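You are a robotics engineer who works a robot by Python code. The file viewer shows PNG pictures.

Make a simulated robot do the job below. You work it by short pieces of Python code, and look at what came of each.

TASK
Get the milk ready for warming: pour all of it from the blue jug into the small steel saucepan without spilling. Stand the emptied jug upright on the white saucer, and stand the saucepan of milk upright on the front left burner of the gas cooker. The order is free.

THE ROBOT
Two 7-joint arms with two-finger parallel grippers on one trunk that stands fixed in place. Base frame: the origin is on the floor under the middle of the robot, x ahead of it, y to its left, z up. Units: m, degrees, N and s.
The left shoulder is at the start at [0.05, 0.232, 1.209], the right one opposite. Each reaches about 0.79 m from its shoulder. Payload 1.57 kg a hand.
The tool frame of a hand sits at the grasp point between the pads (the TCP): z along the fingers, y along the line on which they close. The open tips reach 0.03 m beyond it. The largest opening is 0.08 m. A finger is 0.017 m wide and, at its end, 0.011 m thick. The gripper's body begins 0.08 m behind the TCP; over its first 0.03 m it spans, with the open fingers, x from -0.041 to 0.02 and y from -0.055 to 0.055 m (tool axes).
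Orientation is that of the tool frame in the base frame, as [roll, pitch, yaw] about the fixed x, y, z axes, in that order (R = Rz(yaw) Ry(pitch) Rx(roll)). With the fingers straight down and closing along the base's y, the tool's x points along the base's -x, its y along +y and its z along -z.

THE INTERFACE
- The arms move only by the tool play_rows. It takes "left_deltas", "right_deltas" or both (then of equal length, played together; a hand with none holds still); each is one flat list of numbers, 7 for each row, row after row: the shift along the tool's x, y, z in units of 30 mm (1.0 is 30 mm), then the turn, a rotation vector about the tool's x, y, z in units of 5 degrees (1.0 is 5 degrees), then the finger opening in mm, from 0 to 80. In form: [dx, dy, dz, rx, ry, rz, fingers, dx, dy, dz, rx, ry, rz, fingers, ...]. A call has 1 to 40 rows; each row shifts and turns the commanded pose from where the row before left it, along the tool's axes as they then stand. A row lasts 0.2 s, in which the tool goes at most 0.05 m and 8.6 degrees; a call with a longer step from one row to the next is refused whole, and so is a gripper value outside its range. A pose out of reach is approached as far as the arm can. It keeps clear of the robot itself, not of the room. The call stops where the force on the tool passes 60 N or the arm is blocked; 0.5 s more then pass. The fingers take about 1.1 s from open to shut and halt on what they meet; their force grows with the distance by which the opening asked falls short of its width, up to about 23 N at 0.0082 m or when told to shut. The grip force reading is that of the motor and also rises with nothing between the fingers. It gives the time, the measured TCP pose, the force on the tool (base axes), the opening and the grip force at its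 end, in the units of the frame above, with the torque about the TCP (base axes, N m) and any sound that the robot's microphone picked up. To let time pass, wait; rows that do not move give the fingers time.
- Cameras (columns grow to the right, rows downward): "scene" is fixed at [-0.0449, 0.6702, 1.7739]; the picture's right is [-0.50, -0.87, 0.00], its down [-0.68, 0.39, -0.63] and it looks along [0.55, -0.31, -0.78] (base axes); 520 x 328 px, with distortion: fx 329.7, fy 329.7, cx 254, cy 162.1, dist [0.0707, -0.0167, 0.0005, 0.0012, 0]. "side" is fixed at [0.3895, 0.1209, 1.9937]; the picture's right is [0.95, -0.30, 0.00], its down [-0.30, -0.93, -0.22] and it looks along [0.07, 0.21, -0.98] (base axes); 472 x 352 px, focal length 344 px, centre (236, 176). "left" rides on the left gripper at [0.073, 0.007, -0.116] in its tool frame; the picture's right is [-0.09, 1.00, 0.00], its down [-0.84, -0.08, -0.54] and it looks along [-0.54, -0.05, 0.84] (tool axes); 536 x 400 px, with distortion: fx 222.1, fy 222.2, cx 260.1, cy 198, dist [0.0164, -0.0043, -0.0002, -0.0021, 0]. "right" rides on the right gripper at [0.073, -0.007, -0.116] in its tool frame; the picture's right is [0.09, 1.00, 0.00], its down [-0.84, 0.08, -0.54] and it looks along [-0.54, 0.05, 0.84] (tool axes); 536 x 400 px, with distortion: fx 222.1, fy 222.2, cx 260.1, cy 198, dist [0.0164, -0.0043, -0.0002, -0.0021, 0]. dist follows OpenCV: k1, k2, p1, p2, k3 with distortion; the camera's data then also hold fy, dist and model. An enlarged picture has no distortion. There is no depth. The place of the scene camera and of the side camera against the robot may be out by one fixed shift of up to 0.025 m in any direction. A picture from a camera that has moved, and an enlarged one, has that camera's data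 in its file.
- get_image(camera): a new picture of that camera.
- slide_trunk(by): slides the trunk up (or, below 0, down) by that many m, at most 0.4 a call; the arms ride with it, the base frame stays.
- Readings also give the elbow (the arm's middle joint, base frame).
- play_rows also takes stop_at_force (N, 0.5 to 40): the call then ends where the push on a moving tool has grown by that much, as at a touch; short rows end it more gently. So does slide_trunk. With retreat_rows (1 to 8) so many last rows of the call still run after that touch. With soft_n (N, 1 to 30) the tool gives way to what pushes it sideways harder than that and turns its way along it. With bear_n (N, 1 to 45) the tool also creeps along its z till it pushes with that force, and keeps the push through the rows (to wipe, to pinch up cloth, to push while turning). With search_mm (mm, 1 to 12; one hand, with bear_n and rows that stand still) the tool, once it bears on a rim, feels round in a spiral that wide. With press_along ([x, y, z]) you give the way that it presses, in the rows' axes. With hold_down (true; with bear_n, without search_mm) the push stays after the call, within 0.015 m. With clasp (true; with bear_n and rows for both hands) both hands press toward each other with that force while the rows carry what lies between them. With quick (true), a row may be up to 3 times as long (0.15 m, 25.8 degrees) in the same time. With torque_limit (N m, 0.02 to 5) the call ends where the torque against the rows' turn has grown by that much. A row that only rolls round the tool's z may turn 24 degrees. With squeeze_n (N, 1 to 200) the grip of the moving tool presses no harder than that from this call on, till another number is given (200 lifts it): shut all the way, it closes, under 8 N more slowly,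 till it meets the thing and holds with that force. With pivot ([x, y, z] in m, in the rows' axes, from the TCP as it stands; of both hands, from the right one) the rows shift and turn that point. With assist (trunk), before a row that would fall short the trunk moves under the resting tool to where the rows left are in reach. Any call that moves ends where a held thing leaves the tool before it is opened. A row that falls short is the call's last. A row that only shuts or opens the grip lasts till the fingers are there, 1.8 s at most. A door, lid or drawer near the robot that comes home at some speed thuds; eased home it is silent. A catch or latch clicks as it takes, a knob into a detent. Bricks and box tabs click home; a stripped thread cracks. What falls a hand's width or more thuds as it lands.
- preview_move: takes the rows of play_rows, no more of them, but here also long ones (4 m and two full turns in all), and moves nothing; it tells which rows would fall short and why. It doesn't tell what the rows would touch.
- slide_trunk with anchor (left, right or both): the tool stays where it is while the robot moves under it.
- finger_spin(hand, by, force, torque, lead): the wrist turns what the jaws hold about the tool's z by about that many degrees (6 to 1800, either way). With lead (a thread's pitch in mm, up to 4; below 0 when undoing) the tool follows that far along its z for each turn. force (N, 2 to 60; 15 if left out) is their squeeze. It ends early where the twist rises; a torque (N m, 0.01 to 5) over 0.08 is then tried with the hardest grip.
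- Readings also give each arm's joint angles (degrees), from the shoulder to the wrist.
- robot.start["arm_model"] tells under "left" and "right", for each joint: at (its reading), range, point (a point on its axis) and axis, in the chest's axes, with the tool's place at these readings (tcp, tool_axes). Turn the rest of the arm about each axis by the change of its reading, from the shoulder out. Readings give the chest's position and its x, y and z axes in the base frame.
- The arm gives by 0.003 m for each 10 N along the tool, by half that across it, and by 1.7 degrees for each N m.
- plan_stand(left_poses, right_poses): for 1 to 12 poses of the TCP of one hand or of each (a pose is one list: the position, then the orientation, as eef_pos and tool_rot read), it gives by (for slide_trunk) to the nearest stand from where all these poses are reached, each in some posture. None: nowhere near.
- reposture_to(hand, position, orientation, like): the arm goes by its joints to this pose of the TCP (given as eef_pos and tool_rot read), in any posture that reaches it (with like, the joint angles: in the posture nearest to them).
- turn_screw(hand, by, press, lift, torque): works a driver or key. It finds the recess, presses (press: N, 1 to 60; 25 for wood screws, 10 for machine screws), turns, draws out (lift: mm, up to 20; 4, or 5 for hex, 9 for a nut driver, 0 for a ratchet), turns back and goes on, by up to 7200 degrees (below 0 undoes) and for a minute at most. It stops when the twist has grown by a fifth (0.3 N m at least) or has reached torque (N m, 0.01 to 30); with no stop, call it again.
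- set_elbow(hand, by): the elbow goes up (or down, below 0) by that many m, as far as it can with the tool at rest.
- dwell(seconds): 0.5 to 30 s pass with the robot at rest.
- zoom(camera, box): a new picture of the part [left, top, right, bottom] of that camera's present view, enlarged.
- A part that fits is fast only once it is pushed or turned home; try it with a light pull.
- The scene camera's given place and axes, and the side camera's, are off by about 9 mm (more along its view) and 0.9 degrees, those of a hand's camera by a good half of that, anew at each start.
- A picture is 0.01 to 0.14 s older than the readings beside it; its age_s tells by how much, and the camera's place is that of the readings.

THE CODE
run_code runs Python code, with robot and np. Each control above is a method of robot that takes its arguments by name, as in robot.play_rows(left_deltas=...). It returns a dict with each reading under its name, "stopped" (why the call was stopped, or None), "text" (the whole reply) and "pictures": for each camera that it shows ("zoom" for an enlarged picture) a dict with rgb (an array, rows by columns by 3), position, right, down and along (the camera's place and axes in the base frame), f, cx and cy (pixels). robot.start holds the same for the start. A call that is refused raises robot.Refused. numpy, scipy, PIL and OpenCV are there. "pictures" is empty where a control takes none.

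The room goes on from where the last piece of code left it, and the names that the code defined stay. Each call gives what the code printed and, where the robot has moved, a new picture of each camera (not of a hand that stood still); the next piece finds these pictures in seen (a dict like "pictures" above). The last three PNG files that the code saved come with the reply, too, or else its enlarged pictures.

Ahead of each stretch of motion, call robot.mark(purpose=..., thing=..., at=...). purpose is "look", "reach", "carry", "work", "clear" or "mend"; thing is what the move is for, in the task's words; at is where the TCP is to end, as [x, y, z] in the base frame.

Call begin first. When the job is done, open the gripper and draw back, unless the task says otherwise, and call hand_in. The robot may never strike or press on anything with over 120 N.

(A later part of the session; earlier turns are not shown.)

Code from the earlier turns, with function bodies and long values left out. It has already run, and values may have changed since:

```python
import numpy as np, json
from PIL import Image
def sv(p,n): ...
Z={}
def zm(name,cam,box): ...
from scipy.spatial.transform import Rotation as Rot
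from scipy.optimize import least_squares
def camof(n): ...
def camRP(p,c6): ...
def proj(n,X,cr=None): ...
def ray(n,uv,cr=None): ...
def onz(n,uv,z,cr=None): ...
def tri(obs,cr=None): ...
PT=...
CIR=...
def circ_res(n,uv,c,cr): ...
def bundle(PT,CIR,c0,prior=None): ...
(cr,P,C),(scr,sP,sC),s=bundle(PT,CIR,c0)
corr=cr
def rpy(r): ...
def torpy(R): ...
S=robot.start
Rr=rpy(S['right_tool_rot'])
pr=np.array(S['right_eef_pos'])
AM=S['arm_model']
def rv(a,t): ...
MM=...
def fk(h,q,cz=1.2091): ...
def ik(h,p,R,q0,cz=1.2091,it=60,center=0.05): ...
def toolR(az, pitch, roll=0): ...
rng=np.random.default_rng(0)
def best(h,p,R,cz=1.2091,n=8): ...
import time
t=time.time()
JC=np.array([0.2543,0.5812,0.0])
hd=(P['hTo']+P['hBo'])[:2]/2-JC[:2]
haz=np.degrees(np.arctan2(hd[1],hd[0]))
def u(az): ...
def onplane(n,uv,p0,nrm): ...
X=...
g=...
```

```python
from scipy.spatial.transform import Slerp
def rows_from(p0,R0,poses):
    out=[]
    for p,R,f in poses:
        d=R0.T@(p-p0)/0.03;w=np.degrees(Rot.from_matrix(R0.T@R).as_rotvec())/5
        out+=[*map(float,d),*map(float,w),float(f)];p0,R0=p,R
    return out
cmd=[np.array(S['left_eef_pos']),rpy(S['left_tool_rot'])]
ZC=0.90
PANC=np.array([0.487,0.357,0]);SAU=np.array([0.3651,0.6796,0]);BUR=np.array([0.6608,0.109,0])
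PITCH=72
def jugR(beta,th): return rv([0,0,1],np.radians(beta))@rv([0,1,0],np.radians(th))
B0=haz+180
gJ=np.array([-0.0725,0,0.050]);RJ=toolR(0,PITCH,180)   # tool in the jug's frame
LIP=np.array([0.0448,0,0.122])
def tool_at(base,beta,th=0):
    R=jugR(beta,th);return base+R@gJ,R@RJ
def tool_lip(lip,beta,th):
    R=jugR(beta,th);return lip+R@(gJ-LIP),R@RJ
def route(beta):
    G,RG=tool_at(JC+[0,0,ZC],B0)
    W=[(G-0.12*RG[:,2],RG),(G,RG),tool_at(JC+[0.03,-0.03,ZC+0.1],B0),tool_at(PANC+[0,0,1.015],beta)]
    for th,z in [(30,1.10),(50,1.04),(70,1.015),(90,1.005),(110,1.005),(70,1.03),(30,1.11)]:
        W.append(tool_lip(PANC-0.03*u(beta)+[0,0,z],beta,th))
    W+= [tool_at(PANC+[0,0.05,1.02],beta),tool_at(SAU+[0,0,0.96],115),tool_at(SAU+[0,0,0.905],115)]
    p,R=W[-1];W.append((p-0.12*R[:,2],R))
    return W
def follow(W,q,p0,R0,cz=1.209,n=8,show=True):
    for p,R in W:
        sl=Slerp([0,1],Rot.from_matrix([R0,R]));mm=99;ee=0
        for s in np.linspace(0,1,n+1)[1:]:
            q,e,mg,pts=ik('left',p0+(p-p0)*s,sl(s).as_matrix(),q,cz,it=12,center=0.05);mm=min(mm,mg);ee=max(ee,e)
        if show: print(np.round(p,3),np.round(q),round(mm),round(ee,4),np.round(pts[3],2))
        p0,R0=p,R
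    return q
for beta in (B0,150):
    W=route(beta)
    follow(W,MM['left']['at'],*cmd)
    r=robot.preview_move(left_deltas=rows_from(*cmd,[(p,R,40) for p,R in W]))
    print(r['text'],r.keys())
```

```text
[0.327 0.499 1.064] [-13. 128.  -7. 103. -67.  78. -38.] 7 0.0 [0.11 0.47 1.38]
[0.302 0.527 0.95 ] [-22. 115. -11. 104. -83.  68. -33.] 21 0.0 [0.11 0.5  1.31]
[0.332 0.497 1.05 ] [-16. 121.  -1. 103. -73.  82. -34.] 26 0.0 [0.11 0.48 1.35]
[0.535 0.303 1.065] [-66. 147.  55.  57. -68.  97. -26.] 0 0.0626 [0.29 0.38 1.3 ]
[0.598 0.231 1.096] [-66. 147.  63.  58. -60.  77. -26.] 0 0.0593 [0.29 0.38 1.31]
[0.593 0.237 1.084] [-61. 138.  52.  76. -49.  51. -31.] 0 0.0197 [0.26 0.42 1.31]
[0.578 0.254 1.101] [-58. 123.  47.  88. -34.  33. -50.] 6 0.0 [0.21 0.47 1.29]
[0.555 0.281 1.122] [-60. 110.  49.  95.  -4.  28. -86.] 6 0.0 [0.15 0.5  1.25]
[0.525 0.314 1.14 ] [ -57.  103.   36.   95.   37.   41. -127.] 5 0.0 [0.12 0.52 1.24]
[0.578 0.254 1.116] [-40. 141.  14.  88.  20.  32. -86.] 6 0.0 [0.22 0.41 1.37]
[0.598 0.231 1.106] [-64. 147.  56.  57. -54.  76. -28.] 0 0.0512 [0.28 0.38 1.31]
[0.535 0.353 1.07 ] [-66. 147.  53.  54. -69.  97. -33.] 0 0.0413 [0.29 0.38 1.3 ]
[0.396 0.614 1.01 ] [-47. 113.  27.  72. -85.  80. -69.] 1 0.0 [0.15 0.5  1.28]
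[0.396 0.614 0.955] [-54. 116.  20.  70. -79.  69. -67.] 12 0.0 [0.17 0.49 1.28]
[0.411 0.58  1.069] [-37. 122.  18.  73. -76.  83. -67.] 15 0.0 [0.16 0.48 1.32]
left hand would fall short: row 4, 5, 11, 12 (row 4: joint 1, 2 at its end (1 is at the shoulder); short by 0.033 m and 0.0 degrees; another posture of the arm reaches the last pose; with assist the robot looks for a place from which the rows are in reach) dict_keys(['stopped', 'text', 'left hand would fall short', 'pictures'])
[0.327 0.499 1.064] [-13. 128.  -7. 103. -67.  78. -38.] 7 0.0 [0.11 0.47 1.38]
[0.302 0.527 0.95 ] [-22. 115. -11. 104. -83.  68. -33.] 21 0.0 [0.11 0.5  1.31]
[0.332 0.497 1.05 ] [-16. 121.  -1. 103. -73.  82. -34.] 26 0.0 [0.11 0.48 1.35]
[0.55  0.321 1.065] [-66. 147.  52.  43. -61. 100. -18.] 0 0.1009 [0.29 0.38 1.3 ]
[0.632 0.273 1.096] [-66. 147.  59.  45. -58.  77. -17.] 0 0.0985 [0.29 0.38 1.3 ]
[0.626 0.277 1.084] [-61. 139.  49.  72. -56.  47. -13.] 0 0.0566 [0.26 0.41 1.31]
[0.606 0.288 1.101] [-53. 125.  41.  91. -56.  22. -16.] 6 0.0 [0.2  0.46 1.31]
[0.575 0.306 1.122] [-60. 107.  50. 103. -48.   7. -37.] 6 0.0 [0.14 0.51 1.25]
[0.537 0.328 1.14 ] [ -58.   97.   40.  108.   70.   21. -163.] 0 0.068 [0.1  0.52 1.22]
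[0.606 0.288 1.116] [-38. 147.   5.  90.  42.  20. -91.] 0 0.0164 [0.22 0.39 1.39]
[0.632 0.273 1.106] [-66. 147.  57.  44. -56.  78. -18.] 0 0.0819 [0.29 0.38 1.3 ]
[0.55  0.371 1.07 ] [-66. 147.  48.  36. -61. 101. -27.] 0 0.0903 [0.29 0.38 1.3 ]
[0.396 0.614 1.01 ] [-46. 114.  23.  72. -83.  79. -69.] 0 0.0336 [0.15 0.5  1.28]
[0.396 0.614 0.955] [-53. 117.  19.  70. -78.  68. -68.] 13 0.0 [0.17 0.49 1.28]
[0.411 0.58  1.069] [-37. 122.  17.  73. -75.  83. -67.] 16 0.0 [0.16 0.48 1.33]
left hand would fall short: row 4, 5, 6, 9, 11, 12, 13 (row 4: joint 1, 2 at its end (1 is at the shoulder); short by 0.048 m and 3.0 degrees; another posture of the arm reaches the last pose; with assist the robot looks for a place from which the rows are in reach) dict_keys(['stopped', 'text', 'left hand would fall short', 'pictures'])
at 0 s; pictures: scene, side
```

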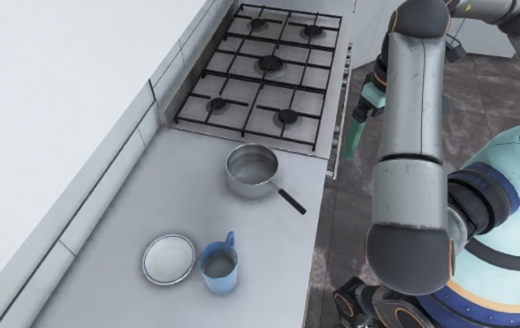

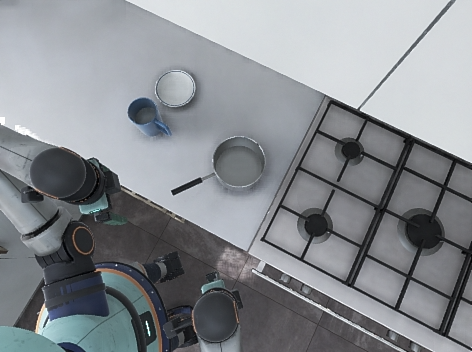

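```python
def ik(h,p,R,q0,cz=1.2091,it=60,center=0.05):
    m=MM[h];q=np.array(q0,float);lo,hi=m['rng'].T
    for k in range(it):
        pp,RR,pts,axs=fk(h,q,cz)
        e=np.r_[p-pp,0.3*Rot.from_matrix(R@RR.T).as_rotvec()]
        J=np.r_[np.cross(axs,pp-pts).T,0.3*axs.T]
        g=np.exp(-(q-lo)/12)-np.exp(-(hi-q)/12)
        w=np.ones(7)
        for _ in range(2):
            Jp=(w[:,None]*J.T)@np.linalg.inv((J*w)@J.T+1e-5*np.eye(6))
            dq=Jp@e+center*(np.eye(7)-Jp@J)@g*(k<it-5)
            d=np.where(dq>0,hi-q,q-lo);w=np.minimum(w,np.clip(d/20,0.01,1)**2)
        n=np.abs(dq).max()
        if n>0.3:dq*=0.3/n
        q=np.clip(q+np.degrees(dq),lo,hi)
        if n<1e-4:break
    pp,RR,pts,axs=fk(h,q,cz)
    err=np.linalg.norm(np.r_[p-pp,0.3*Rot.from_matrix(R@RR.T).as_rotvec()])
    return q,err,np.minimum(q-lo,hi-q).min(),pts
def route(beta,bs=110):
    G,RG=tool_at(JC+[0,0,ZC],B0)
    W=[(G-0.12*RG[:,2],RG),(G,RG),tool_at(JC+[0.03,-0.03,ZC+0.1],B0)]
    for th,z,o in [(15,1.125,0.12),(32,1.105,0.03),(45,1.06,-0.02),(55,1.03,-0.03),(70,1.015,-0.03),(90,1.005,-0.025),(110,1.005,-0.02),(70,1.05,-0.01),(35,1.11,0.06)]:
        W.append(tool_lip(PANC+o*u(beta)+[0,0,z],beta,th))
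    W+= [tool_at(SAU+[0,0,0.96],bs),tool_at(SAU+[0,0,0.905],bs)]
    p,R=W[-1];W.append((p-0.12*R[:,2],R))
    return W
for beta in (100,115,B0):
    W=route(beta)
    print('beta',beta,'same branch')
    follow(W,MM['left']['at'],*cmd)
    print(robot.preview_move(left_deltas=rows_from(*cmd,[(p,R,40) for p,R in W]))['text'])
    print('other branch')
    q=ik('left',*W[0],[95,80,-110,100,-106,85,-31])[0]
    follow(W,q,*W[0])
```

```text
beta 100 same branch
[0.327 0.499 1.064] [-13. 127.  -6. 103. -68.  79. -37.] 7 0.0 [0.11 0.47 1.38]
[0.302 0.527 0.95 ] [-21. 114. -10. 104. -84.  69. -32.] 22 0.0 [0.11 0.5  1.31]
[0.332 0.497 1.05 ] [-16. 120.   0. 103. -74.  83. -34.] 27 0.0 [0.11 0.49 1.35]
[0.489 0.345 1.086] [-48. 136.  39.  83. -61.  79. -57.] 11 0.0 [0.23 0.43 1.35]
[0.506 0.251 1.106] [-56. 136.  56.  82. -54.  77. -52.] 10 0.0 [0.24 0.43 1.33]
[0.514 0.205 1.092] [-58. 136.  54.  84. -43.  64. -57.] 8 0.0 [0.24 0.43 1.32]
[0.514 0.203 1.085] [-57. 133.  47.  85. -31.  57. -68.] 8 0.0 [0.24 0.44 1.31]
[0.511 0.221 1.101] [-55. 128.  40.  84. -10.  57. -87.] 10 0.0 [0.22 0.46 1.31]
[0.504 0.261 1.122] [ -56.  124.   31.   78.   15.   68. -108.] 10 0.0 [0.2  0.47 1.29]
[0.495 0.31  1.14 ] [ -59.  133.    7.   68.   52.   95. -128.] 7 0.0 [0.24 0.45 1.3 ]
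[0.507 0.241 1.136] [ -41.  139.   16.   81.   12.   63. -100.] 8 0.0 [0.21 0.42 1.37]
[0.5   0.281 1.118] [-43. 139.  33.  81. -36.  70. -66.] 8 0.0 [0.22 0.42 1.37]
[0.39  0.611 1.01 ] [-37. 119.   8.  76. -76.  71. -73.] 11 0.0 [0.15 0.49 1.31]
[0.39  0.611 0.955] [-47. 118.  11.  75. -77.  64. -71.] 19 0.0 [0.17 0.49 1.29]
[0.403 0.577 1.069] [-31. 122.  11.  79. -75.  80. -70.] 21 0.0 [0.15 0.48 1.34]
every row is in reach
other branch
[0.327 0.499 1.064] [ 149.   81. -145.  103.  -91.  108.  -32.] 2 0.0 [0.09 0.52 1.25]
[0.302 0.527 0.95 ] [ 115.   90. -126.  104. -103.   94.  -34.] 5 0.0 [0.07 0.53 1.2 ]
[0.332 0.497 1.05 ] [ 128.   83. -124.  103.  -94.  108.  -31.] 7 0.0 [0.1  0.52 1.23]
[0.489 0.345 1.086] [ 118.   51. -115.   83.  -75.   91.  -52.] 10 0.0 [0.23 0.45 1.29]
[0.506 0.251 1.106] [ 114.   48. -107.   82.  -64.   84.  -48.] 25 0.0 [0.25 0.44 1.29]
[0.514 0.205 1.092] [ 107.   49. -102.   84.  -59.   73.  -49.] 33 0.0 [0.25 0.44 1.27]
[0.514 0.203 1.085] [101.  54. -98.  85. -54.  68. -54.] 42 0.0 [0.24 0.46 1.24]
[0.511 0.221 1.101] [ 94.  60. -92.  84. -42.  66. -66.] 47 0.0 [0.21 0.48 1.22]
[0.504 0.261 1.122] [ 83.  66. -84.  78. -21.  70. -84.] 45 0.0 [0.19 0.49 1.19]
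[0.495 0.31  1.14 ] [ 72.  67. -79.  68.  -1.  81. -98.] 34 0.0 [0.18 0.5  1.17]
[0.507 0.241 1.136] [ 96.  62. -89.  81. -42.  72. -65.] 37 0.0 [0.21 0.48 1.23]
[0.5   0.281 1.118] [110.  53. -99.  81. -66.  88. -51.] 27 0.0 [0.23 0.46 1.27]
[0.39  0.611 1.01 ] [ 109.   78. -114.   76. -102.   91.  -73.] 20 0.0 [0.13 0.52 1.23]
[0.39  0.611 0.955] [  99.   77. -113.   75. -102.   83.  -70.] 25 0.0 [0.14 0.51 1.22]
[0.403 0.577 1.069] [ 112.   75. -107.   79. -102.  102.  -70.] 13 0.0 [0.14 0.51 1.24]
beta 115 same branch
[0.327 0.499 1.064] [-13. 127.  -6. 103. -68.  79. -37.] 7 0.0 [0.11 0.47 1.38]
[0.302 0.527 0.95 ] [-21. 114. -10. 104. -84.  69. -32.] 22 0.0 [0.11 0.5  1.31]
[0.332 0.497 1.05 ] [-16. 120.   0. 103. -74.  83. -34.] 27 0.0 [0.11 0.49 1.35]
[0.492 0.346 1.086] [-49. 137.  39.  81. -59.  80. -43.] 10 0.0 [0.23 0.42 1.35]
[0.532 0.259 1.106] [-58. 137.  58.  77. -57.  76. -39.] 8 0.0 [0.25 0.42 1.32]
[0.552 0.218 1.092] [-60. 137.  55.  79. -48.  61. -43.] 6 0.0 [0.25 0.42 1.31]
[0.553 0.215 1.085] [-58. 134.  48.  82. -35.  50. -54.] 6 0.0 [0.24 0.43 1.31]
[0.545 0.232 1.101] [-55. 127.  41.  86. -16.  45. -74.] 9 0.0 [0.21 0.46 1.3 ]
[0.528 0.269 1.122] [ -54.  117.   35.   86.   11.   50. -101.] 11 0.0 [0.18 0.49 1.28]
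[0.507 0.314 1.14 ] [ -55.  115.   24.   82.   37.   67. -124.] 11 0.0 [0.17 0.5  1.27]
[0.537 0.25  1.136] [-38. 138.  15.  85.  13.  49. -91.] 9 0.0 [0.2  0.43 1.37]
[0.52  0.287 1.118] [-43. 140.  33.  80. -38.  67. -51.] 7 0.0 [0.22 0.41 1.37]
[0.39  0.611 1.01 ] [-37. 118.   9.  76. -77.  72. -73.] 11 0.0 [0.15 0.49 1.31]
[0.39  0.611 0.955] [-48. 118.  11.  75. -77.  64. -71.] 18 0.0 [0.17 0.49 1.29]
[0.403 0.577 1.069] [-31. 122.  12.  79. -75.  80. -70.] 21 0.0 [0.15 0.48 1.33]
every row is in reach
other branch
[0.327 0.499 1.064] [ 149.   81. -145.  103.  -91.  108.  -32.] 2 0.0 [0.09 0.52 1.25]
[0.302 0.527 0.95 ] [ 115.   90. -126.  104. -103.   94.  -34.] 5 0.0 [0.07 0.53 1.2 ]
[0.332 0.497 1.05 ] [ 128.   83. -124.  103.  -94.  108.  -31.] 7 0.0 [0.1  0.52 1.23]
[0.492 0.346 1.086] [ 118.   50. -116.   81.  -74.   91.  -38.] 10 0.0 [0.23 0.45 1.29]
[0.532 0.259 1.106] [ 113.   46. -107.   77.  -66.   82.  -36.] 25 0.0 [0.25 0.43 1.29]
[0.552 0.218 1.092] [ 106.   47. -102.   79.  -64.   70.  -36.] 35 0.0 [0.26 0.43 1.27]
[0.553 0.215 1.085] [101.  52. -98.  83. -61.  62. -41.] 46 0.0 [0.24 0.45 1.24]
[0.545 0.232 1.101] [ 93.  62. -90.  86. -50.  55. -52.] 50 0.0 [0.21 0.48 1.22]
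[0.528 0.269 1.122] [ 79.  71. -80.  86. -26.  52. -76.] 57 0.0 [0.16 0.5  1.19]
[0.507 0.314 1.14 ] [  65.   76.  -73.   82.    2.   60. -101.] 55 0.0 [0.14 0.51 1.18]
[0.537 0.25  1.136] [ 94.  64. -86.  85. -51.  61. -50.] 54 0.0 [0.2  0.49 1.22]
[0.52  0.287 1.118] [108.  53. -96.  80. -70.  86. -37.] 29 0.0 [0.24 0.45 1.27]
[0.39  0.611 1.01 ] [ 107.   78. -111.   76. -103.   92.  -73.] 20 0.0 [0.13 0.52 1.23]
[0.39  0.611 0.955] [  98.   77. -111.   75. -102.   83.  -70.] 24 0.0 [0.13 0.51 1.21]
[0.403 0.577 1.069] [ 111.   75. -105.   79. -103.  103.  -70.] 12 0.0 [0.14 0.51 1.24]
beta 131.44048080956026 same branch
[0.327 0.499 1.064] [-13. 127.  -6. 103. -68.  79. -37.] 7 0.0 [0.11 0.47 1.38]
[0.302 0.527 0.95 ] [-21. 114. -10. 104. -84.  69. -32.] 22 0.0 [0.11 0.5  1.31]
[0.332 0.497 1.05 ] [-16. 120.   0. 103. -74.  83. -34.] 27 0.0 [0.11 0.49 1.35]
[0.495 0.348 1.086] [-49. 138.  39.  79. -58.  80. -28.] 9 0.0 [0.23 0.42 1.35]
[0.558 0.276 1.106] [-61. 138.  60.  72. -61.  75. -25.] 5 0.0 [0.26 0.41 1.31]
[0.589 0.242 1.092] [-62. 138.  57.  74. -54.  59. -28.] 4 0.0 [0.26 0.41 1.31]
[0.59  0.24  1.085] [-59. 135.  48.  80. -43.  44. -36.] 4 0.0 [0.24 0.43 1.31]
[0.578 0.254 1.101] [-55. 125.  43.  88. -28.  32. -53.] 7 0.0 [0.21 0.47 1.3 ]
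[0.551 0.284 1.122] [-55. 110.  42.  95.   2.  29. -90.] 11 0.0 [0.15 0.5  1.26]
[0.518 0.321 1.14 ] [ -52.  102.   30.   96.   37.   43. -127.] 11 0.0 [0.12 0.52 1.24]
[0.565 0.269 1.136] [-35. 139.  12.  90.  15.  34. -83.] 8 0.0 [0.2  0.42 1.38]
[0.538 0.299 1.118] [-44. 140.  34.  78. -42.  64. -35.] 6 0.0 [0.22 0.41 1.37]
[0.39  0.611 1.01 ] [-38. 116.  11.  76. -79.  73. -72.] 11 0.0 [0.15 0.49 1.3 ]
[0.39  0.611 0.955] [-48. 117.  13.  75. -78.  65. -70.] 18 0.0 [0.17 0.49 1.29]
[0.403 0.577 1.069] [-31. 121.  13.  79. -76.  81. -70.] 21 0.0 [0.15 0.48 1.33]
every row is in reach
other branch
[0.327 0.499 1.064] [ 149.   81. -145.  103.  -91.  108.  -32.] 2 0.0 [0.09 0.52 1.25]
[0.302 0.527 0.95 ] [ 115.   90. -126.  104. -103.   94.  -34.] 5 0.0 [0.07 0.53 1.2 ]
[0.332 0.497 1.05 ] [ 128.   83. -124.  103.  -94.  108.  -31.] 7 0.0 [0.1  0.52 1.23]
[0.495 0.348 1.086] [ 117.   49. -116.   79.  -73.   92.  -23.] 10 0.0 [0.24 0.44 1.3 ]
[0.558 0.276 1.106] [ 112.   44. -108.   72.  -69.   80.  -23.] 25 0.0 [0.26 0.42 1.29]
[0.589 0.242 1.092] [ 106.   45. -103.   74.  -69.   67.  -23.] 36 0.0 [0.26 0.43 1.27]
[0.59  0.24  1.085] [101.  52. -99.  80. -69.  57. -25.] 45 0.0 [0.25 0.45 1.24]
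[0.578 0.254 1.101] [ 94.  62. -92.  88. -62.  45. -33.] 49 0.0 [0.2  0.48 1.22]
[0.551 0.284 1.122] [ 78.  75. -80.  95. -36.  33. -62.] 49 0.0 [0.14 0.51 1.19]
[0.518 0.321 1.14 ] [  55.   82.  -65.   96.   11.   38. -109.] 48 0.0 [0.1  0.52 1.18]
[0.565 0.269 1.136] [ 93.  65. -84.  90. -65.  52. -31.] 47 0.0 [0.19 0.49 1.22]
[0.538 0.299 1.118] [106.  52. -93.  78. -76.  85. -22.] 30 0.0 [0.24 0.45 1.26]
[0.39  0.611 1.01 ] [ 105.   78. -108.   76. -103.   92.  -73.] 19 0.0 [0.13 0.52 1.22]
[0.39  0.611 0.955] [  96.   77. -109.   75. -102.   84.  -70.] 24 0.0 [0.13 0.51 1.21]
[0.403 0.577 1.069] [ 110.   75. -104.   79. -103.  103.  -70.] 12 0.0 [0.14 0.51 1.24]
at 0 s; pictures: scene, side
```

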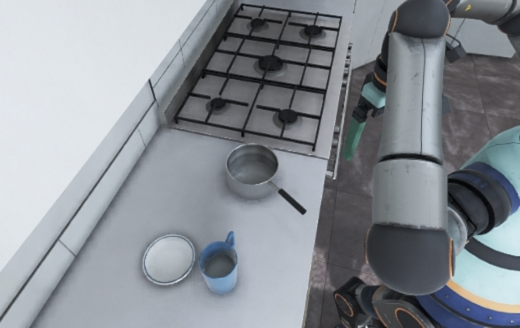

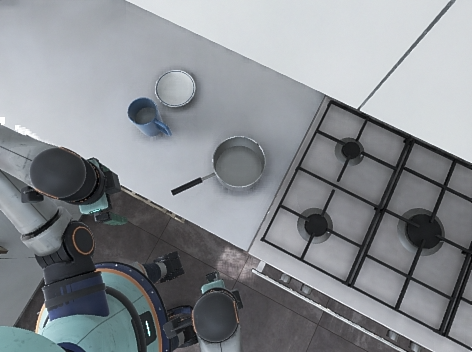

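```python
zm('cup_scene','scene',[0,0,330,328]);zm('cup_left','left',[330,120,536,400]);zm('cup_side','side',[100,0,472,200])
```

```text
cup_scene 335.6 265.0 161.9 (327, 520, 3)
cup_left 316.2 142.2 110.6 (396, 536, 3)
cup_side 436.0 172.6 223.3 (352, 472, 3)
at 0 s; pictures: cup_scene.png, cup_left.png, cup_side.png
```

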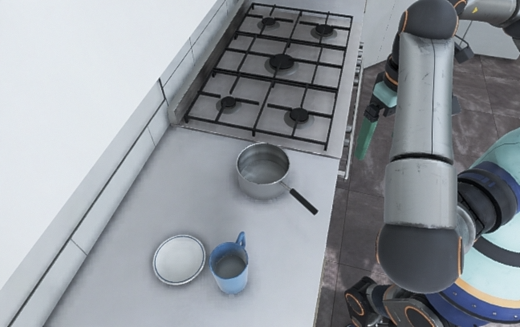

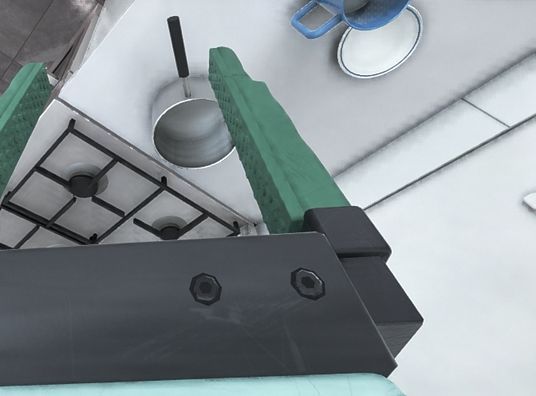

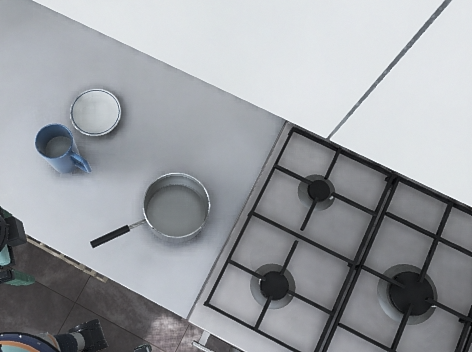

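```python
nn=u(45)
for n,pts in [('cup_side',[(32,0),(286,121),(472,207)]),('cup_scene',[(160,78),(0,288)]),('cup_left',[(536,120),(365,212)])]:
    for z in (1.3,1.35,1.4,1.45):
        print(n,z,onz(n,pts,z)@nn*1.414)
print(tri(dict(cup_side=(328,139),cup_scene=(160,78))))
print(onz('cup_left',[(536,55),(340,172)],0.9)@nn*1.414,onz('cup_scene',[(168,127),(20,315)],0.9)@nn*1.414)
im=np.hstack([Z['cup_scene']['rgb'][:327,:300],Z['cup_left']['rgb'][40:367,300:]]).astype(float)
Image.fromarray(np.clip((im-170)*3.5,0,255).astype(np.uint8)).resize((1072,654)).save('c.png')
```

```text
cup_side 1.3 [1.043  1.0442 1.0509]
cup_side 1.35 [1.0033 1.0044 1.0107]
cup_side 1.4 [0.9637 0.9647 0.9705]
cup_side 1.45 [0.924  0.925  0.9302]
cup_scene 1.3 [1.1499 1.1561]
cup_scene 1.35 [1.0919 1.0974]
cup_scene 1.4 [1.0339 1.0387]
cup_scene 1.45 [0.9758 0.98  ]
cup_left 1.3 [0.7373 0.7359]
cup_left 1.35 [0.6244 0.6235]
cup_left 1.4 [0.5114 0.511 ]
cup_left 1.45 [0.3985 0.3986]
(array([0.9249, 0.4548, 1.0097]), {'cup_side': [7.6, -25.0], 'cup_scene': [17.5, 6.7]})
[1.4055 1.3889] [1.397  1.4939]
at 0 s; pictures: c.png
```

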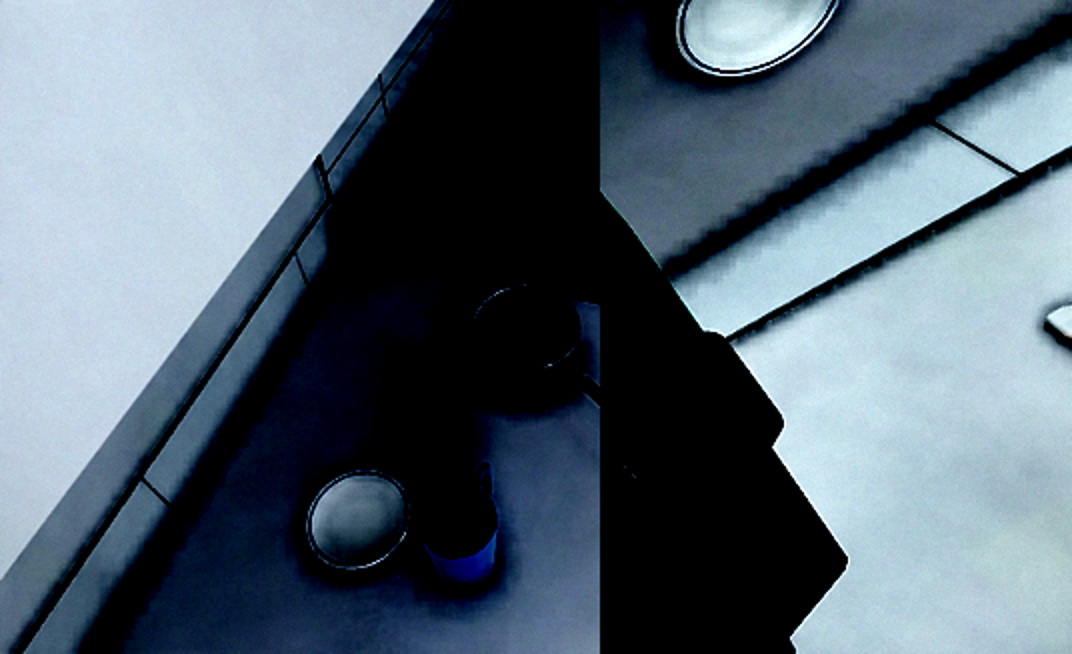

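```python
def retime(fun,v=0.03,w=6.0,ramp=3,N=400,ease=(True,True)):
    # fun(s)->(p,R,f), s in 0..1; v m/row, w deg/row
    ss=np.linspace(0,1,N+1);Q=[fun(s) for s in ss]
    c=[np.hypot(np.linalg.norm(b[0]-a[0])/v,np.degrees(Rot.from_matrix(a[1].T@b[1]).magnitude())/w)+1e-9 for a,b in zip(Q,Q[1:])]
    L=np.r_[0,np.cumsum(c)]
    n=1
    while True:
        k=np.arange(n)+0.5;sp=np.ones(n)
        if ease[0]: sp=np.minimum(sp,np.sin(np.minimum(k/ramp,1)*np.pi/2))
        if ease[1]: sp=np.minimum(sp,np.sin(np.minimum((n-k)/ramp,1)*np.pi/2))
        if sp.sum()>=L[-1]:break
        n+=1
    return [fun(float(np.interp(l,L,ss))) for l in np.cumsum(sp)/sp.sum()*L[-1]]
def bez(Ps,s):
    Ps=[np.array(p,float) for p in Ps]
    while len(Ps)>1: Ps=[a+(b-a)*s for a,b in zip(Ps,Ps[1:])]
    return Ps[0]
def slerp(R0,R1,s): return R0@Rot.from_rotvec(Rot.from_matrix(R0.T@R1).as_rotvec()*s).as_matrix()
def sm(s,a=0,b=1):
    t=np.clip((s-a)/(b-a),0,1);return t*t*(3-2*t)
def prev(T): return robot.preview_move(left_deltas=rows_from(*cmd,T))['text']
last=None
def show(r):
    global last;last=r
    p=np.array(r['left_eef_pos']);R=rpy(r['left_tool_rot'])
    print(r['text'] if r['stopped'] else {k:r[k] for k in r if k.startswith('left') or k in('clock','chest position') or 'sound' in k or 'heard' in k})
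    print('err mm',np.round((p-cmd[0])*1000,1),'deg',np.round(np.degrees(Rot.from_matrix(R@cmd[1].T).as_rotvec()),2))
def play(T,**kw):
    r=robot.play_rows(left_deltas=rows_from(*cmd,T),**kw)
    if r['stopped']: cmd[:]=[np.array(r['left_eef_pos']),rpy(r['left_tool_rot'])]
    else: cmd[:]=[T[-1][0],T[-1][1]]
    show(r);return r
G,RG=tool_at(JC+[0,0,ZC],B0)
PRE=G-0.115*RG[:,2]
p0,R0=cmd
f=lambda s:(bez([p0,p0+[0.06,0.08,-0.05],PRE-0.08*RG[:,2],PRE],s),slerp(R0,RG,s),80-34*sm(s))
T=retime(f,v=0.045,w=8.2,ramp=3)
t=prev(T);print(len(T),t)
if 'every row' in t:
    robot.mark(purpose='reach',thing='blue jug',at=G.tolist())
    r=play(T)
```

```text
21 every row is in reach
{'clock': 4.7, 'left_eef_pos': [0.3245, 0.5011, 1.0589], 'left_tool_rot': [-180.0, 18.1, -48.6], 'left_force': [0.5, 0.1, 0.0], 'left_ft_torque': [0.0, -0.01, -0.02], 'left_opening': 0.0479, 'left_gripper_force': 0.1, 'left_joint angles': [-13.8, 132.4, -10.9, 104.0, -63.8, 72.3, -39.3], 'left_elbow': [0.1175, 0.4511, 1.3927], "left joints allow a turn about the tool's z of": [140.0, -220.0], 'chest position': [0.0001, -0.0007, 1.2092]}
err mm [-1.3  0.9 -0.5] deg [ 0.07  0.07 -0.04]
at 5 s; pictures: scene, left, side
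```

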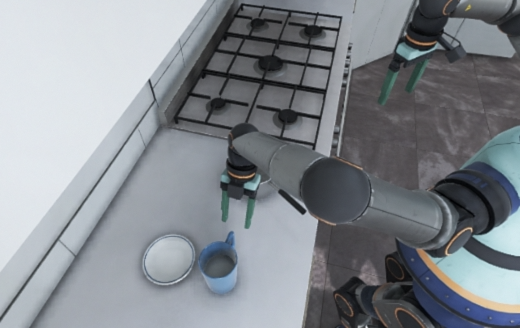

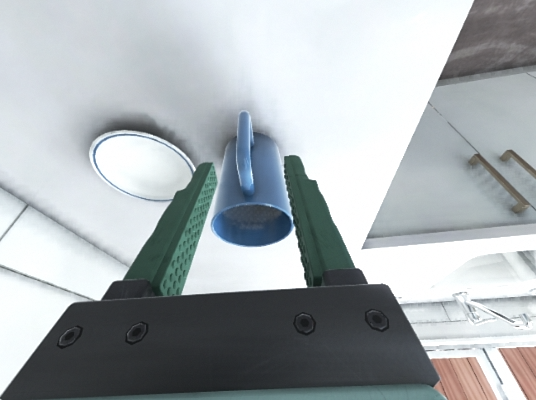

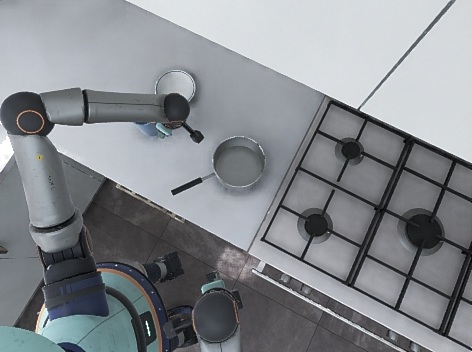

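```python
import cv2
zm('j2_left','left',[170,100,330,255]);zm('s2_left','left',[75,110,215,215]);zm('j2_scene','scene',[170,170,300,300])
def circ(c,n=48):
    a=np.linspace(0,2*np.pi,n,endpoint=False);return np.c_[c[0]+c[3]*np.cos(a),c[1]+c[3]*np.sin(a),np.full(n,c[2])]
def over(n,sets,k=2):
    im=cv2.resize(Z[n]['rgb'],None,fx=k,fy=k,interpolation=cv2.INTER_CUBIC)
    for X,col in sets:
        for x,y in proj(n,X):
            if abs(x)<5000 and abs(y)<5000: cv2.circle(im,(int(round(x*k)),int(round(y*k))),2,col,-1)
    Image.fromarray(im).save(n+'.png')
HL=np.array([[0.0436,1.0058],[0.0596,1.0047],[0.0759,1.003],[0.0822,0.9981],[0.084,0.9834],[0.0838,0.9634],[0.0833,0.9412],[0.0805,0.9317],[0.0732,0.9282],[0.0571,0.9284],[0.0417,0.9299]])
HW=JC+HL[:,:1]*u(haz)+HL[:,1:]*[0,0,1]
def meas(r=None):
    r=r or last;return np.array(r['left_eef_pos']),rpy(r['left_tool_rot'])
def fing(r=None):
    r=r or last;p,R=meas(r);o=r['left_opening']/2
    return p+np.array([[x,y,z] for x in(-.0085,.0085) for y in(-o,o) for z in(0.03,0,-0.03,-0.06)])@R.T
sets=[(circ(C['jugrim']),(255,0,0)),(circ(C['jugbot']),(255,0,0)),(circ(C['saucer']),(255,0,0)),(HW,(255,255,0)),(fing(),(255,0,255))]
for n in ['j2_left','s2_left','j2_scene']: over(n,sets)
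```

```text
j2_left 568.7 293.2 249.9 (396, 536, 3)
s2_left 840.5 698.1 331.3 (396, 536, 3)
j2_scene 840.9 308.0 -20.2 (327, 520, 3)
at 5 s; pictures: j2_left.png, s2_left.png, j2_scene.png
```

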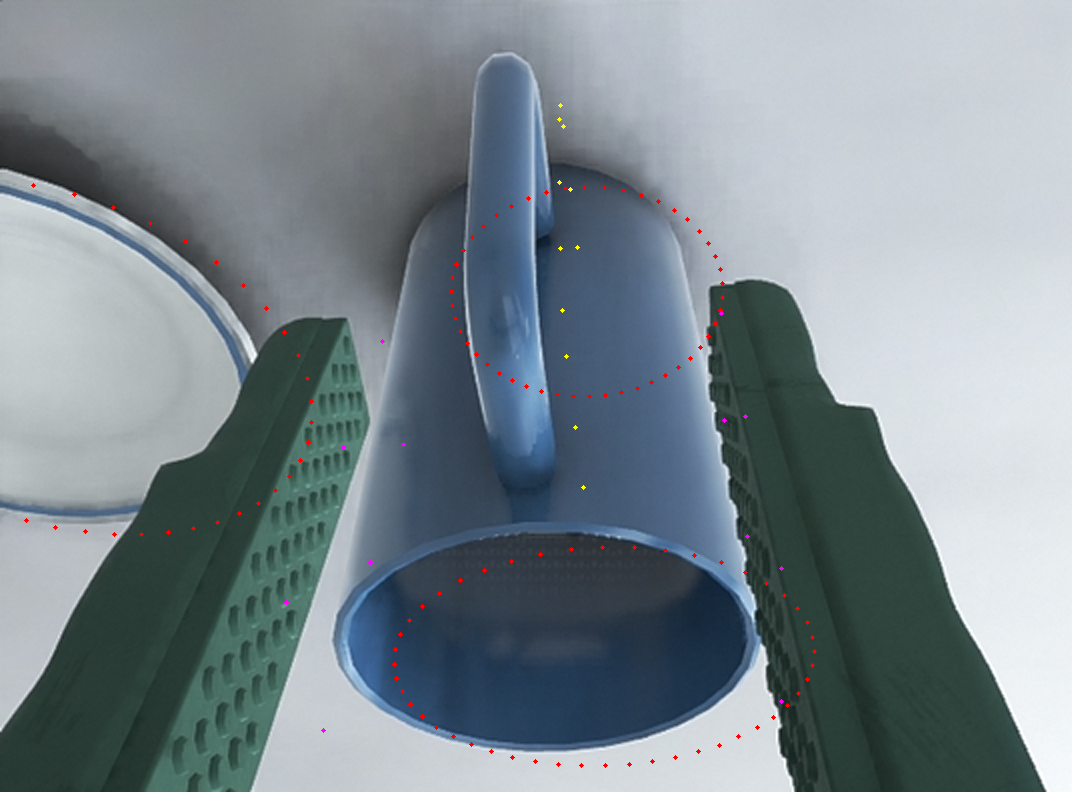

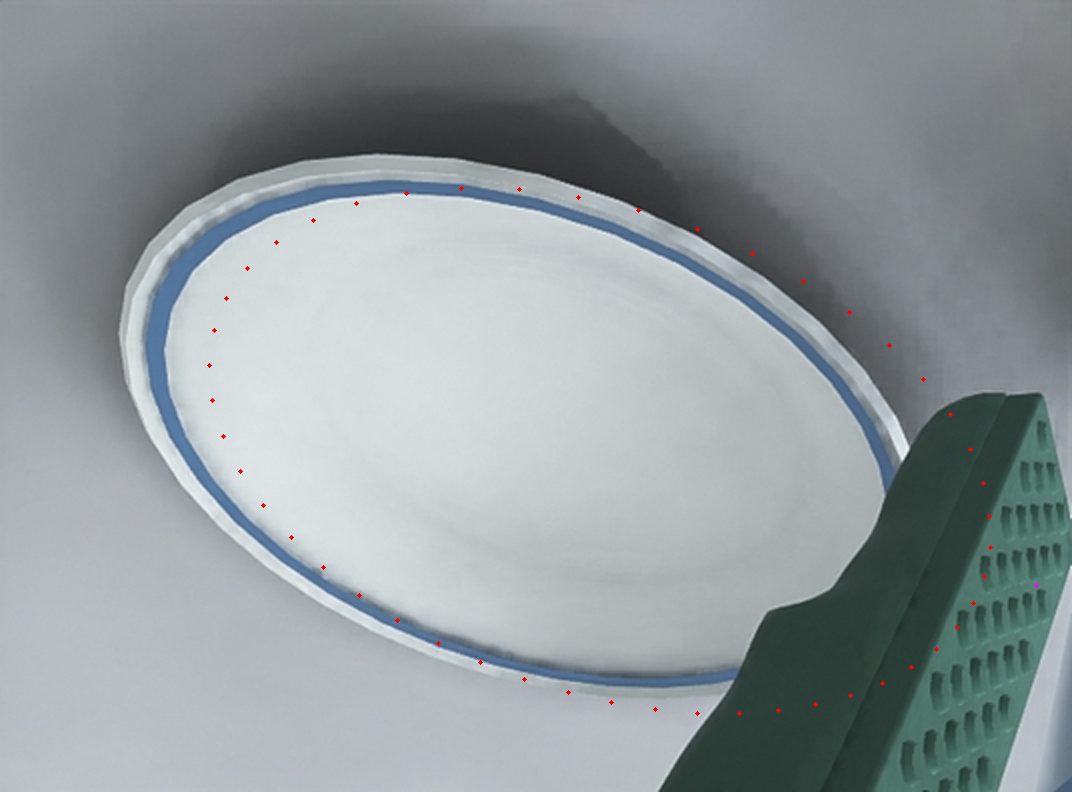

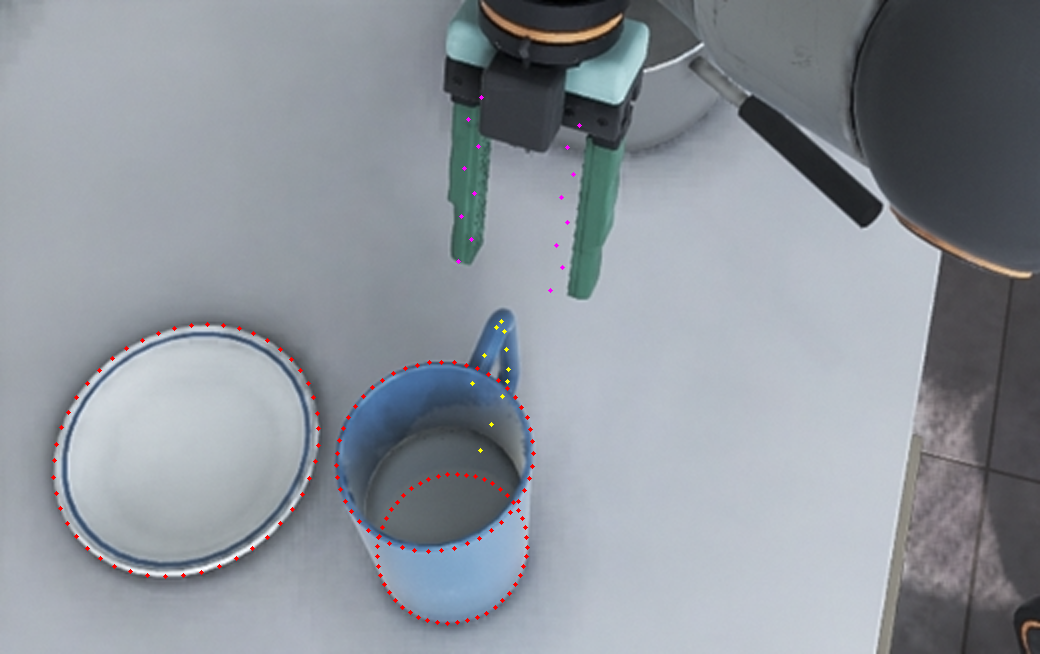

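```python
h=lambda L:[(x/2,y/2) for x,y in L]
CIR['jugrim']['j2_left']=h([(333,640),(347,596),(400,555),(470,531),(560,522),(650,533),(720,570),(750,607),(756,645),(735,690),(680,727),(610,746),(545,750),(460,741),(385,712),(346,677)])
CIR['saucer']['s2_left']=h([(119,330),(133,270),(190,204),(280,167),(380,154),(500,164),(620,200),(740,262),(850,357),(905,438),(700,694),(600,694),(480,674),(350,621),(230,534),(150,430)])
CIR['jugbot']['j2_left']=h([(428,213),(455,188),(560,163),(610,172),(650,195)])
r_pre=r
def tp(r,loc,hand='left'):
    return np.array(r[hand+'_eef_pos'])+rpy(r[hand+'_tool_rot'])@np.array(loc)
o=r['left_opening']/2
KN=[('j2_left',r_pre,'left',(0.0085,-o),(173.5,159.5),2.5),('j2_left',r_pre,'left',(-0.0085,-o),(185,209),2.5),('j2_left',r_pre,'left',(0.0085,o),(355.5,143),2.5),
('j2_scene',r_pre,'left',(-0.0085,-o),(235.5,131.5),1.5),('j2_scene',r_pre,'left',(-0.0085,o),(284,147.5),1.5),
('pan_left',S,'left',(0.0085,0.04),(321,104),3),
('fr_right',S,'right',(0.0085,0.04),(167,41),2.5),('fr_right',S,'right',(-0.0085,0.04),(157,80),2.5),('fl_right',S,'right',(0.0085,-0.04),(367,41),2.5),('fl_right',S,'right',(-0.0085,-0.04),(370,78),2.5)]
def bundle(PT,CIR,c0):
    pk=list(PT);ck=list(CIR);cams=list(corr)
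    x0=np.r_[np.zeros(6*len(cams)),np.concatenate([tri(PT[k])[0] for k in pk]),np.concatenate([c0[k] for k in ck]),0.03]
    nc=6*len(cams)
    def un(x):
        cr={c:x[6*i:6*i+6] for i,c in enumerate(cams)}
        P={k:x[nc+3*i:nc+3+3*i] for i,k in enumerate(pk)}
        o=nc+3*len(pk)
        return cr,P,{k:x[o+4*i:o+4*i+4] for i,k in enumerate(ck)}
    def f(x):
        cr,P,C=un(x);r=[[(x[-1]-0.03)/0.002]]
        for c in cams:
            s=np.r_[[0.008]*2,0.011,[np.radians(0.6)]*3] if c in('scene','side') else np.r_[[0.003]*2,0.005,[np.radians(0.4)]*3]
            r.append(cr[c]/s)
        for k in pk:
            for n,uv in PT[k].items(): r.append((proj(n,P[k],cr)[0]-uv)/1.5)
        for k in ck:
            for n,uv in CIR[k].items(): r.append(circ_res(n,uv,C[k],cr)/(3 if 'bot' in k or k=='saucer' else 1.5))
        for n,rr,hd,xy,uv,sg in KN: r.append((proj(n,tp(rr,[*xy,x[-1]],hd),cr)[0]-uv)/sg)
        return np.concatenate(r)
    s=least_squares(f,x0,x_scale=0.01,loss='soft_l1',f_scale=2)
    cov=np.linalg.inv(s.jac.T@s.jac)
    return un(s.x),un(np.sqrt(np.diag(cov))),s
def refit():
    global cr,P,C,corr
    (cr,P,C),(scr,sP,sC),s=bundle(PT,CIR,C);corr=cr
    print(s.cost,len(s.fun),s.x[-1],np.round(s.fun[-2*len(KN):],1))
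    for c in cr: print(c,cr[c][:3],np.degrees(cr[c][3:]))
    for k in P: print(k,P[k],sP[k],tri(PT[k],cr)[1])
    for k in C: print(k,C[k],sC[k],{n:round(float(np.sqrt(np.mean(circ_res(n,uv,C[k],cr)**2))),2) for n,uv in CIR[k].items()})
refit()
JC=np.r_[(C['jugrim'][:2]*2+C['jugbot'][:2])/3,0]
hd=(P['hTo']+P['hBo'])[:2]/2-JC[:2];haz=np.degrees(np.arctan2(hd[1],hd[0]));print(JC,haz)
X=onplane('jh_left',[(220,274),(180,303),(140,331),(120,338),(100,329),(80,313),(60,296),(57,285),(68,271),(100,245),(133,220)],JC,u(haz+90))
HL=np.c_[(X-JC)@u(haz),X[:,2]];print(HL.T);HW=X
sets=[(circ(C['jugrim']),(255,0,0)),(circ(C['jugbot']),(255,0,0)),(circ(C['saucer']),(255,0,0)),(HW,(255,255,0)),(fing(),(255,0,255))]
for n in ['j2_left','s2_left','j2_scene']: over(n,sets)
```

```text
58.507239434934924 371 0.028894676531104037 [ 0.3 -0.6  0.5  1.4 -2.4  0.1  0.5  0.1 -0.8 -1.  -0.3 -0.1 -0.4 -2.3 -1.1  0.8  0.5 -1.6  0.5  3.2]
scene [0.003  0.0012 0.0093] [-0.5419  0.146   0.0809]
side [0.0071 0.0085 0.0038] [-0.2365  0.573  -0.4205]
left [0.0069 0.0041 0.0026] [ 0.0691  0.2614 -0.0072]
right [-0.0007  0.0004  0.006 ] [-0.0802 -0.2095  0.3783]
A [0.4933 0.1198 0.9308] [0.0021 0.0013 0.0039] {'hob_scene': [1.1, 0.5], 'hob_side': [1.0, -1.2], 'hob_right': [0.7, 0.8], 'hob_left': [-1.1, -0.9]}
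B [0.6723 0.297  0.9289] [0.0029 0.0018 0.0043] {'hob_scene': [-0.2, -0.3], 'hob_side': [-0.1, 0.8], 'hob_left': [0.7, -0.1]}
C [0.5789 0.2014 0.9319] [0.0023 0.0014 0.0039] {'hob_scene': [-1.1, -2.2], 'hob_side': [0.1, 0.3], 'hob_left': [-0.0, 0.2], 'hob_right': [0.3, -3.2]}
D [0.5851 0.0287 0.9348] [0.0028 0.0017 0.0042] {'hob_scene': [0.3, 0.7], 'hob_side': [-0.1, -0.5], 'hob_right': [-0.6, 0.2], 'hob_left': [-0.1, 0.8]}
E [0.7512 0.1972 0.9347] [0.0035 0.0018 0.0043] {'hob_scene': [-1.7, -0.3], 'hob_side': [-1.6, 0.2], 'hob_right': [-0.7, -0.1], 'hob_left': [-1.3, 0.5]}
F [0.6672 0.1118 0.9164] [0.0031 0.0017 0.0044] {'hob_scene': [0.8, 2.8], 'hob_side': [0.8, 1.4], 'hob_right': [1.0, 1.4], 'hob_left': [0.5, 2.0]}
G [0.2756 0.3261 0.9872] [0.0009 0.0007 0.0024] {'pan_scene': [-0.1, 0.8], 'pan_side': [0.0, 0.3], 'pan_right': [0.6, -0.1], 'pan_left': [-0.4, 0.8]}
H [0.3704 0.3409 0.9803] [0.001  0.0009 0.0026] {'pan_scene': [0.8, -0.6], 'pan_side': [1.4, -0.9], 'pan_right': [0.6, 0.0], 'pan_left': [0.0, -1.7]}
hTo [0.3152 0.5243 0.9958] [0.0007 0.0009 0.0022] {'jh_scene': [-0.2, 0.3], 'jh_side': [-0.7, -0.2], 'jh_left': [-1.0, 0.9]}
hBo [0.315  0.5251 0.9326] [0.0009 0.0014 0.0033] {'jh_side': [0.2, 0.5], 'jh_left': [0.7, -0.1]}
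Afoot [0.4935 0.1197 0.8983] [0.0024 0.0014 0.0043] {'hob_scene': [0.2, 0.0], 'hob_right': [-0.1, 0.5], 'hob_left': [0.2, -0.3]}
jugrim [0.2606 0.5861 1.0194 0.045 ] [0.0007 0.0007 0.0018 0.0001] {'jug_scene': 0.83, 'jug_side': 0.47, 'jug_left': 0.87, 'jh_scene': 0.54, 'jh_side': 0.45, 'jh_left': 0.78, 'j2_left': 0.85}
panrim [0.494  0.3612 0.9821 0.0794] [0.0011 0.001  0.0025 0.0003] {'pan_scene': 0.64, 'pan_side': 0.33, 'pan_right': 1.54, 'pan_left': 0.72}
saucer [0.3718 0.6856 0.9155 0.0687] [0.0009 0.0016 0.0024 0.0004] {'jug_scene': 0.4, 'jug_side': 1.0, 'jug_left': 1.08, 's2_left': 0.98}
milk [0.2604 0.5871 0.9591 0.0383] [0.0008 0.0009 0.0023 0.0005] {'jh_side': 1.04, 'jh_scene': 0.67, 'jh_left': 0.65}
jugbot [0.2606 0.5875 0.8959 0.0379] [0.001  0.0013 0.0044 0.0012] {'jh_scene': 0.84, 'jh_side': 0.44, 'jh_left': 1.44, 'j2_left': 2.12}
panbot [0.4933 0.3618 0.8991 0.0777] [0.0018 0.0014 0.0045 0.0015] {'pan_scene': 0.59, 'pan_side': 0.81, 'pan_right': 1.16, 'pan_left': 0.49}
[0.2606 0.5866 0.    ] -48.63209538261342
[[0.0437 0.0598 0.0762 0.0825 0.0843 0.0841 0.0835 0.0806 0.0733 0.0572 0.0417]
 [1.0033 1.0021 1.0004 0.9954 0.9808 0.9607 0.9385 0.9291 0.9256 0.9259 0.9274]]
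at 5 s; pictures: j2_left.png, s2_left.png, j2_scene.png
```

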